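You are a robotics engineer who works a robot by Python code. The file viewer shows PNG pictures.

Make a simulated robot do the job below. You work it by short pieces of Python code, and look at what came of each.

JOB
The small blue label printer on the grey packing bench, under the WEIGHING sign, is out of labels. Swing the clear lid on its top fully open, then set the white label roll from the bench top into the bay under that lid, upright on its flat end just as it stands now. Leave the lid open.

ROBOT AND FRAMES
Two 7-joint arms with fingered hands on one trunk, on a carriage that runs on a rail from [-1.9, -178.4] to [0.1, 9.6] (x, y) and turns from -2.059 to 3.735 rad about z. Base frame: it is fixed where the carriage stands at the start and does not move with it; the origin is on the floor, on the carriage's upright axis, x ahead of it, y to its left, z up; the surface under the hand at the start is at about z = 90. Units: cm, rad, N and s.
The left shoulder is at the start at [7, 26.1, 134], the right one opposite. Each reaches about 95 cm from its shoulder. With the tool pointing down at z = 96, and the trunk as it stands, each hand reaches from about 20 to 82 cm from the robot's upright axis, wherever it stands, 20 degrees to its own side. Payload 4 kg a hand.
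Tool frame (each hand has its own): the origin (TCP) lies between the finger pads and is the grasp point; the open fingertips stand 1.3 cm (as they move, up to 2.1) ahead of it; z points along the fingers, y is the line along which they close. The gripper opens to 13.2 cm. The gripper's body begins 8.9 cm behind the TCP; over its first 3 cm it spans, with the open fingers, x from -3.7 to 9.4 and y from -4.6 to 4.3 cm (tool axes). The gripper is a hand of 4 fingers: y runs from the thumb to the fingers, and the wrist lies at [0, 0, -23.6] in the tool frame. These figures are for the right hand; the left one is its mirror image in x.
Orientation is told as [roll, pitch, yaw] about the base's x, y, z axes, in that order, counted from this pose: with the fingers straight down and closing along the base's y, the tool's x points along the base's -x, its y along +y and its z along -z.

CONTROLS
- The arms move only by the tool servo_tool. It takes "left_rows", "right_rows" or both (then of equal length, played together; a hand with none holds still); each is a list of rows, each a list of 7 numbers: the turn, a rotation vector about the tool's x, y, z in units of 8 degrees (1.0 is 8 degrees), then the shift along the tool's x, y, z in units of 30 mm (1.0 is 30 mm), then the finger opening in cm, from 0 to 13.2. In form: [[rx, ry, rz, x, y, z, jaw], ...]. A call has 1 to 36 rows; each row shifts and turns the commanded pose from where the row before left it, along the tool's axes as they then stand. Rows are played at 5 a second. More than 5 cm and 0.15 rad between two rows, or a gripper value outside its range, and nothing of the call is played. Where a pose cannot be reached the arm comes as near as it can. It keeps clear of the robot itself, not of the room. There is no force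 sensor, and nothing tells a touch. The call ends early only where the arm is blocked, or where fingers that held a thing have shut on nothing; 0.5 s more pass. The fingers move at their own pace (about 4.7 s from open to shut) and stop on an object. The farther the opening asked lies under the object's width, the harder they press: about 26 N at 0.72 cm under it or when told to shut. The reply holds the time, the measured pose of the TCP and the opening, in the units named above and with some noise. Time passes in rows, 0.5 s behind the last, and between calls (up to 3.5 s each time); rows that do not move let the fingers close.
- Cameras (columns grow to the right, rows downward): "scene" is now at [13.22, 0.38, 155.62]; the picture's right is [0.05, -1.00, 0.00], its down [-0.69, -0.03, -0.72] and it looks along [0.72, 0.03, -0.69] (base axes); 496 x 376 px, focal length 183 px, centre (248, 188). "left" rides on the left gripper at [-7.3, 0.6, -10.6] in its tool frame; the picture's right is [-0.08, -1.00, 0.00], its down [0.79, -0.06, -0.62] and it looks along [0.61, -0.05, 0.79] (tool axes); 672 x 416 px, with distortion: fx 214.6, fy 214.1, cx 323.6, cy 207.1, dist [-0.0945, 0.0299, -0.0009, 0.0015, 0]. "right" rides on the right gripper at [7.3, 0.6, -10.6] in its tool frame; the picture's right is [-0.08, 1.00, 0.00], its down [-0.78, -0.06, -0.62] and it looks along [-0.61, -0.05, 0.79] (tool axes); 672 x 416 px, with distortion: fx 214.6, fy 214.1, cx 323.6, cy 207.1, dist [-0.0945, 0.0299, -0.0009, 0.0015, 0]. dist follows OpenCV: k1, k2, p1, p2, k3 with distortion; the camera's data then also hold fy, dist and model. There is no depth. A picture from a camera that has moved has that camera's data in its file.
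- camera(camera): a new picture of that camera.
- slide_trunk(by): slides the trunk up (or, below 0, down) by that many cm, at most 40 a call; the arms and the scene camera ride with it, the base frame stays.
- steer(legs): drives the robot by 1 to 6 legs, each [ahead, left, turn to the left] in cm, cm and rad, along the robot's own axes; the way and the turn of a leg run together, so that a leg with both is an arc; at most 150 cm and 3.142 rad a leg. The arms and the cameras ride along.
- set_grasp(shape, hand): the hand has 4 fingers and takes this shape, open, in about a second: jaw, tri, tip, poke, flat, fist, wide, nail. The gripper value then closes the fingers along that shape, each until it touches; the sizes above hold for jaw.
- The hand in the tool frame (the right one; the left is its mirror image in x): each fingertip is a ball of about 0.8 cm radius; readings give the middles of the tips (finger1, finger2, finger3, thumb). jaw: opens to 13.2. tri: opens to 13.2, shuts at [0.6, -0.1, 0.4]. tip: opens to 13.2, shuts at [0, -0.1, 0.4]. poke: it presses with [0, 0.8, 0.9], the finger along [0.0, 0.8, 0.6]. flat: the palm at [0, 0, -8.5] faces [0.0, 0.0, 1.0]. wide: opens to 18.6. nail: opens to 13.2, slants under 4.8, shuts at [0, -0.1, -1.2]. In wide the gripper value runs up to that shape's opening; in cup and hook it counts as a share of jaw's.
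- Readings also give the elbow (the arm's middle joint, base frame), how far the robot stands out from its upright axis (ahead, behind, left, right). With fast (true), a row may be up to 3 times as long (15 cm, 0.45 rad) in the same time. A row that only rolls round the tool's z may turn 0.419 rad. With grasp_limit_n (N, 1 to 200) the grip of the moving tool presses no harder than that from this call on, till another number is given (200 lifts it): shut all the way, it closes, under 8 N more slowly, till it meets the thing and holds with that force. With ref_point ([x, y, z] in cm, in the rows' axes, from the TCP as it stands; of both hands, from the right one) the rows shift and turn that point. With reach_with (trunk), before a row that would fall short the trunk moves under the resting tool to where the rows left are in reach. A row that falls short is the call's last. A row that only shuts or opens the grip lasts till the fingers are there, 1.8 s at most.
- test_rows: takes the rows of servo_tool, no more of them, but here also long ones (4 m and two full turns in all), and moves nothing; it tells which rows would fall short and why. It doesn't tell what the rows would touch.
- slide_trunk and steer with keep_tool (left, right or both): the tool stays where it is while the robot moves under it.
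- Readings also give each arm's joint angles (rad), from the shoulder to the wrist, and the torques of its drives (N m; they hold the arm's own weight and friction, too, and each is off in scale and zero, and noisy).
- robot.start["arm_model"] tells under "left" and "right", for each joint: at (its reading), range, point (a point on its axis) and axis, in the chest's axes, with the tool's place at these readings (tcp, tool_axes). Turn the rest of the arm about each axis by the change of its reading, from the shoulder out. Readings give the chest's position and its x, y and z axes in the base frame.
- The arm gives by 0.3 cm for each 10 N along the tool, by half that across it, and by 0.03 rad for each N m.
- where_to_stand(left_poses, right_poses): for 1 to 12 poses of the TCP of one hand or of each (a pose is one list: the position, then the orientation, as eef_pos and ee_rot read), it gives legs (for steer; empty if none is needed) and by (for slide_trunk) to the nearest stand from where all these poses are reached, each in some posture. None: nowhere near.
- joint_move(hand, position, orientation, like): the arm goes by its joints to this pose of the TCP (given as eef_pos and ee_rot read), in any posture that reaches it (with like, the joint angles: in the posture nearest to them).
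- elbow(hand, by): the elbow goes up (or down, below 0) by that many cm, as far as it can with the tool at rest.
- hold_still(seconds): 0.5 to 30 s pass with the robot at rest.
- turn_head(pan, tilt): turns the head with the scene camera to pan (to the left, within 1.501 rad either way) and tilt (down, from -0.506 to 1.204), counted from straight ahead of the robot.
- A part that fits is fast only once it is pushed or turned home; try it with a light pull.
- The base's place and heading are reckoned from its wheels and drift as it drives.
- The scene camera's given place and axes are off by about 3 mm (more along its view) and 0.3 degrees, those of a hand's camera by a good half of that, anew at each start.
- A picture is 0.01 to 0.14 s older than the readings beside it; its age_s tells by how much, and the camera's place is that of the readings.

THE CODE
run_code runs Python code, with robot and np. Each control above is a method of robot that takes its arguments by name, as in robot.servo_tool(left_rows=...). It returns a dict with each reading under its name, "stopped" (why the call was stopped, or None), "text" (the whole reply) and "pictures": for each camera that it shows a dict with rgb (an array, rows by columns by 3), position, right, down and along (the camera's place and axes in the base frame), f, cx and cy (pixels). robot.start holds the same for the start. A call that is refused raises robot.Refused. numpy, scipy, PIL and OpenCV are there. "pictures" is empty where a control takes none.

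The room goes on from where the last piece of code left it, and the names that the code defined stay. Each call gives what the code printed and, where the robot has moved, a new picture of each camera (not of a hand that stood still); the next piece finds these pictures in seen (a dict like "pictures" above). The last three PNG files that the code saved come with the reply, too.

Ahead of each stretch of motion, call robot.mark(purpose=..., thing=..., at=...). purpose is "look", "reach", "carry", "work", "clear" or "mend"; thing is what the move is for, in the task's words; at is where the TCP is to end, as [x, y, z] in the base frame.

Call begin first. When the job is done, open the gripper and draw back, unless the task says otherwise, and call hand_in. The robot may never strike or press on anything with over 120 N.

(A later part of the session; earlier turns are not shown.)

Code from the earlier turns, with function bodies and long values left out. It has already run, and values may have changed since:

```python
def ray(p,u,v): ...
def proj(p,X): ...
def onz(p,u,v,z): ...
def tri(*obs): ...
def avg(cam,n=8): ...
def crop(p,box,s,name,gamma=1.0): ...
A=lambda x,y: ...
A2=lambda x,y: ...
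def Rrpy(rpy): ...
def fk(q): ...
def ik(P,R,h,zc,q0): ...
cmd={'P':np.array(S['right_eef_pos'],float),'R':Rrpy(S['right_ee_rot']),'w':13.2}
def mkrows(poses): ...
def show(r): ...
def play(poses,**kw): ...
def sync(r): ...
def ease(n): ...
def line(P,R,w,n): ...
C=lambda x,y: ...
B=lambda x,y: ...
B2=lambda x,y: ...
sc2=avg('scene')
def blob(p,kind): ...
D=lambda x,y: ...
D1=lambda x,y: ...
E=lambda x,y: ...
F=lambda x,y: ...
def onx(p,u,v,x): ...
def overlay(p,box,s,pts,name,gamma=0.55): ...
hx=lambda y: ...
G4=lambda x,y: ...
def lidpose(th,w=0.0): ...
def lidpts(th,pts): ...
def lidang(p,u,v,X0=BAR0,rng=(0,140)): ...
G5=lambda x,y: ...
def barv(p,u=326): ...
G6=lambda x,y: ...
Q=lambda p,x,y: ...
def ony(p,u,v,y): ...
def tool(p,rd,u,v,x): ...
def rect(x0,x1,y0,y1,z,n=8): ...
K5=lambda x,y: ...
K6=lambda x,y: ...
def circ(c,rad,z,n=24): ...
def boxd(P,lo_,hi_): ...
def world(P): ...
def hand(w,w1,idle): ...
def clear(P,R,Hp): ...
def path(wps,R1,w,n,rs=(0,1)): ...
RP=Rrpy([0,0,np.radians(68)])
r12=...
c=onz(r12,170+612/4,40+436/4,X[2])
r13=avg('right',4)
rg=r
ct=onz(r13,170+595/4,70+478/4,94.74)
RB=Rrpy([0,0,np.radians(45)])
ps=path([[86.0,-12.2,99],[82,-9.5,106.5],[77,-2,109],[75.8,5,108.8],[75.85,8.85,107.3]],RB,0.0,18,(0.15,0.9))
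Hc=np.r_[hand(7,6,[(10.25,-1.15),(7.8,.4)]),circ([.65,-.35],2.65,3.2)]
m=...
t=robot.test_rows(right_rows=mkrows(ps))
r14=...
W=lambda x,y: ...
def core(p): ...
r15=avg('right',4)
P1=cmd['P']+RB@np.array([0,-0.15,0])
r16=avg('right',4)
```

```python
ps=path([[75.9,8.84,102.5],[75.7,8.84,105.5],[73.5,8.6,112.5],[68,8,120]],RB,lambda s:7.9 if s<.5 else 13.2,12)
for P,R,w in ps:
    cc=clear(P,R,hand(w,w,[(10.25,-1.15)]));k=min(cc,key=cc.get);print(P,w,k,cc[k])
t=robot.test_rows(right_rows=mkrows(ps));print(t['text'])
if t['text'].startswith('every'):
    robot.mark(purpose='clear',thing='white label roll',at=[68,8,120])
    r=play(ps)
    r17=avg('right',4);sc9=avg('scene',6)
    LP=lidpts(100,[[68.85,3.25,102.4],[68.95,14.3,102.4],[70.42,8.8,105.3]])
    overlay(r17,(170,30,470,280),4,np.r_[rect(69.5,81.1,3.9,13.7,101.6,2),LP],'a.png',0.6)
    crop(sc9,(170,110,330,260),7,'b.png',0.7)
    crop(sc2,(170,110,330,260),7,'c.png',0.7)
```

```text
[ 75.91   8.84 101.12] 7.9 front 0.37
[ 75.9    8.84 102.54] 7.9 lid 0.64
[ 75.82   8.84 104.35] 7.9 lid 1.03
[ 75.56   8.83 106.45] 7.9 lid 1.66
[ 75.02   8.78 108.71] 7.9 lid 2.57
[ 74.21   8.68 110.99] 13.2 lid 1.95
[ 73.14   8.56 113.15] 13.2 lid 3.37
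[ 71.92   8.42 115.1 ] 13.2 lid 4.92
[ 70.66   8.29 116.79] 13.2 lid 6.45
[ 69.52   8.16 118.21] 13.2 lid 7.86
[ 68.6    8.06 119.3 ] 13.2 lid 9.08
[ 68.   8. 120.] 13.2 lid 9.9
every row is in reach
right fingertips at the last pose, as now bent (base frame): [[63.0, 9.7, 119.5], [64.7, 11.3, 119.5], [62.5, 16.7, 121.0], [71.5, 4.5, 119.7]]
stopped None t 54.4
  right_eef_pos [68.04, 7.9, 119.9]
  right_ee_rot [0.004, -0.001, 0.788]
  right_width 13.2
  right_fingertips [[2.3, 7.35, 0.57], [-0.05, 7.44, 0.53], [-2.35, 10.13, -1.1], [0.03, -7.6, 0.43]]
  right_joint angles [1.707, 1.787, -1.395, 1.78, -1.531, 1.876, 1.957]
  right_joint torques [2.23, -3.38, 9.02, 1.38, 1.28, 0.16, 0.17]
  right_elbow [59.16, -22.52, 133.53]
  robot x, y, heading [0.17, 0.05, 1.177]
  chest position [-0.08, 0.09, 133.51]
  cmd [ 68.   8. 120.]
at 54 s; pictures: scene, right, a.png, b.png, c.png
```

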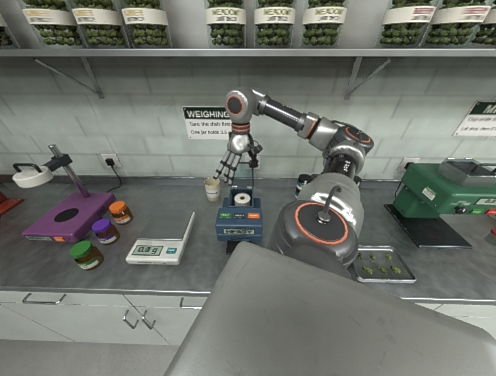

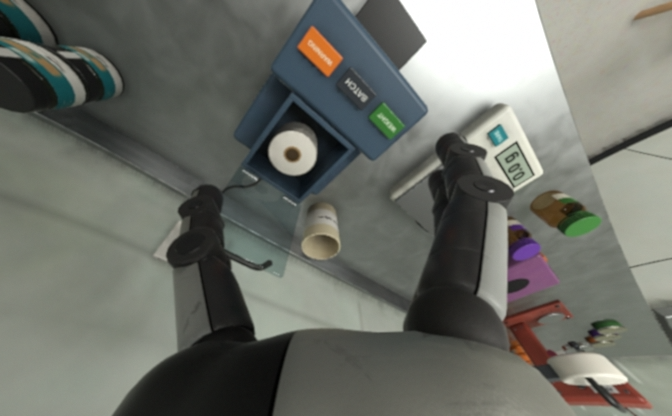

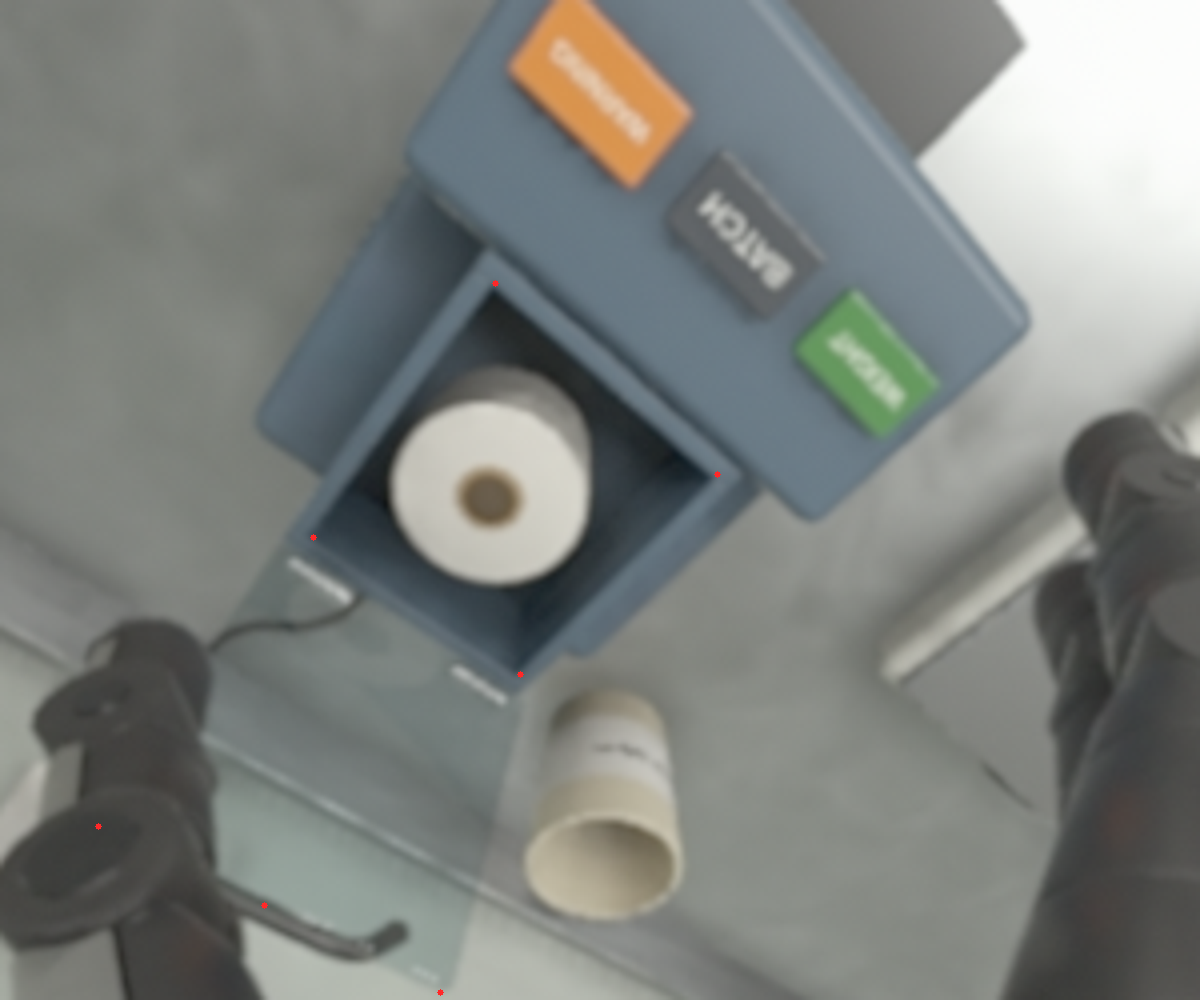

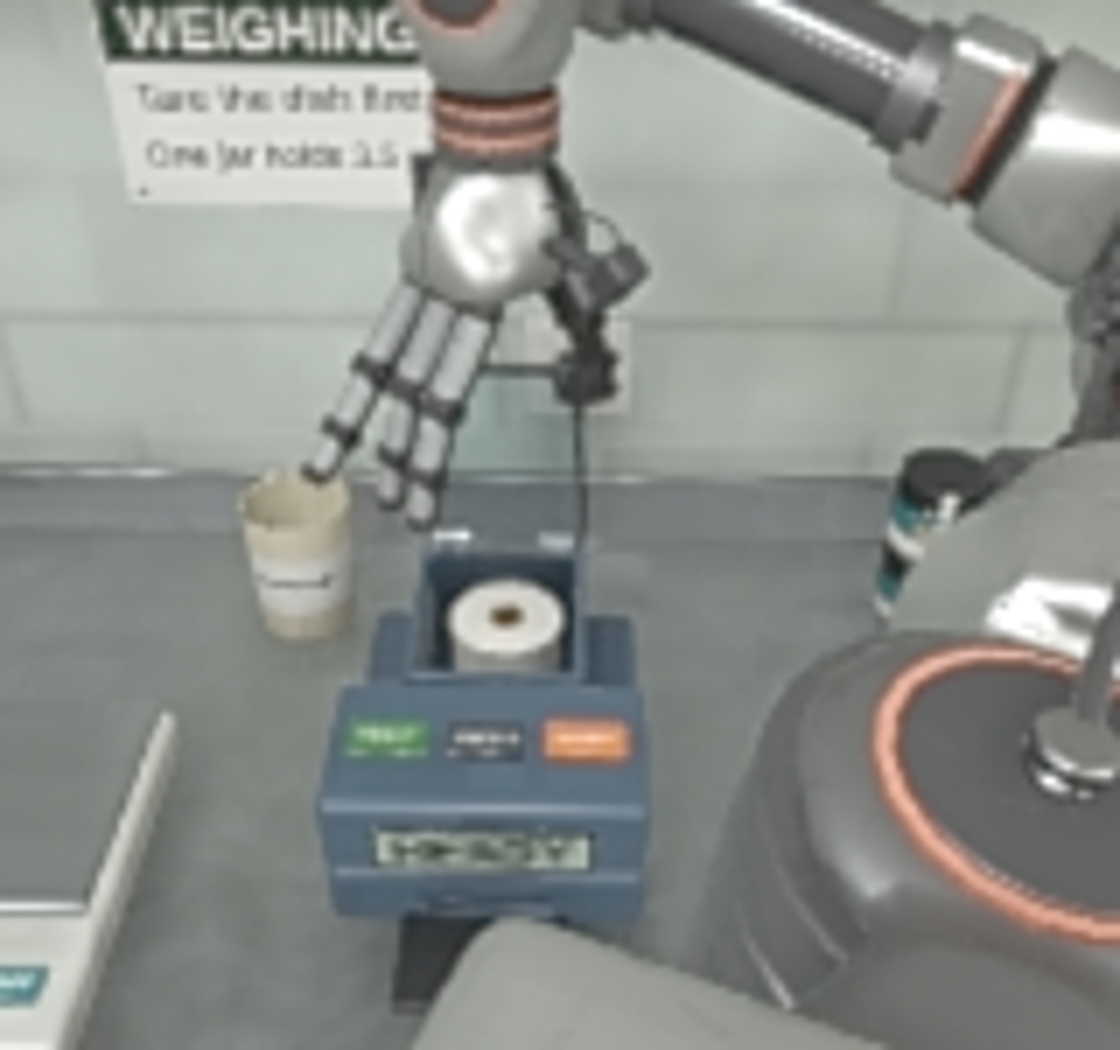

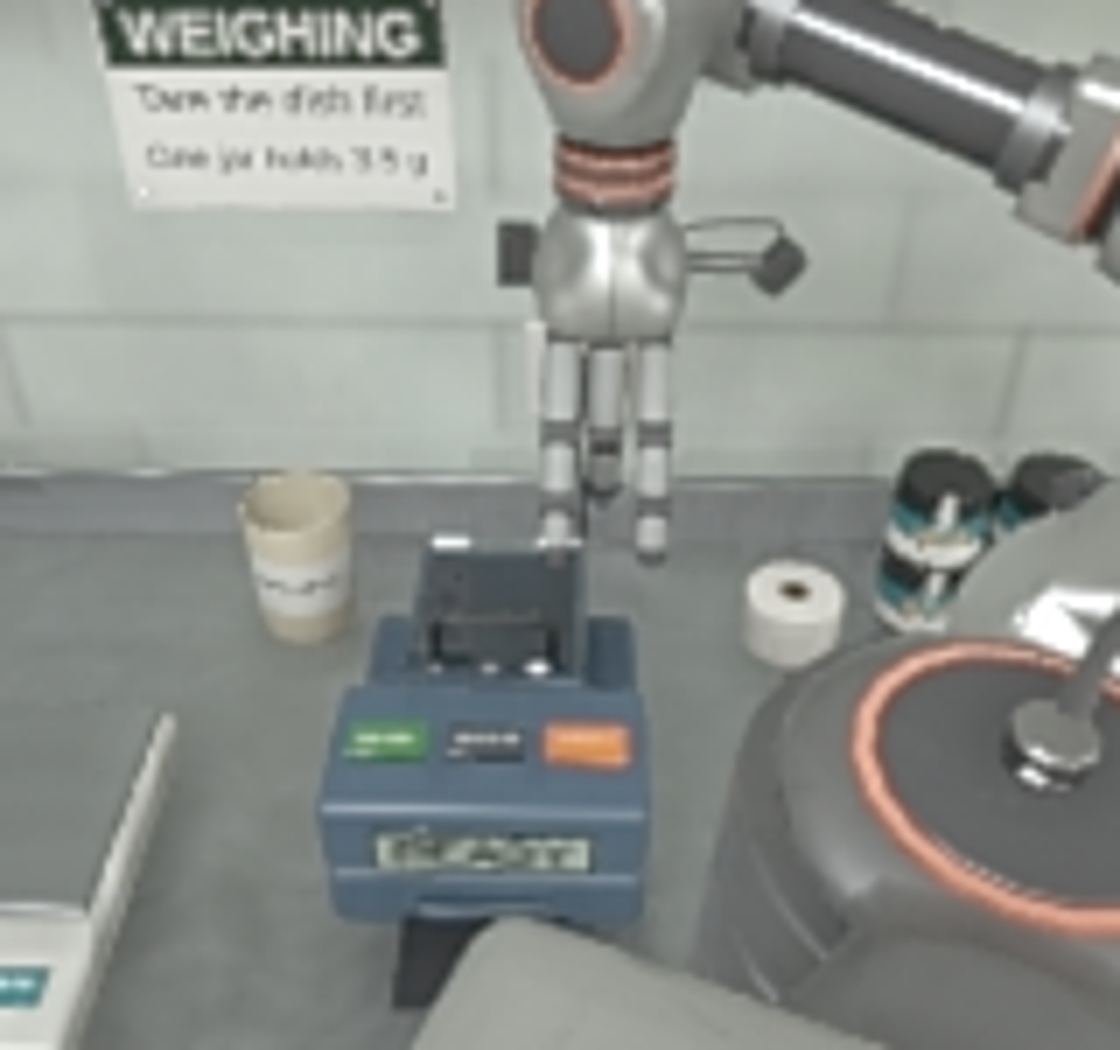

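Request:
hand_in()

```text
Handed in.
```

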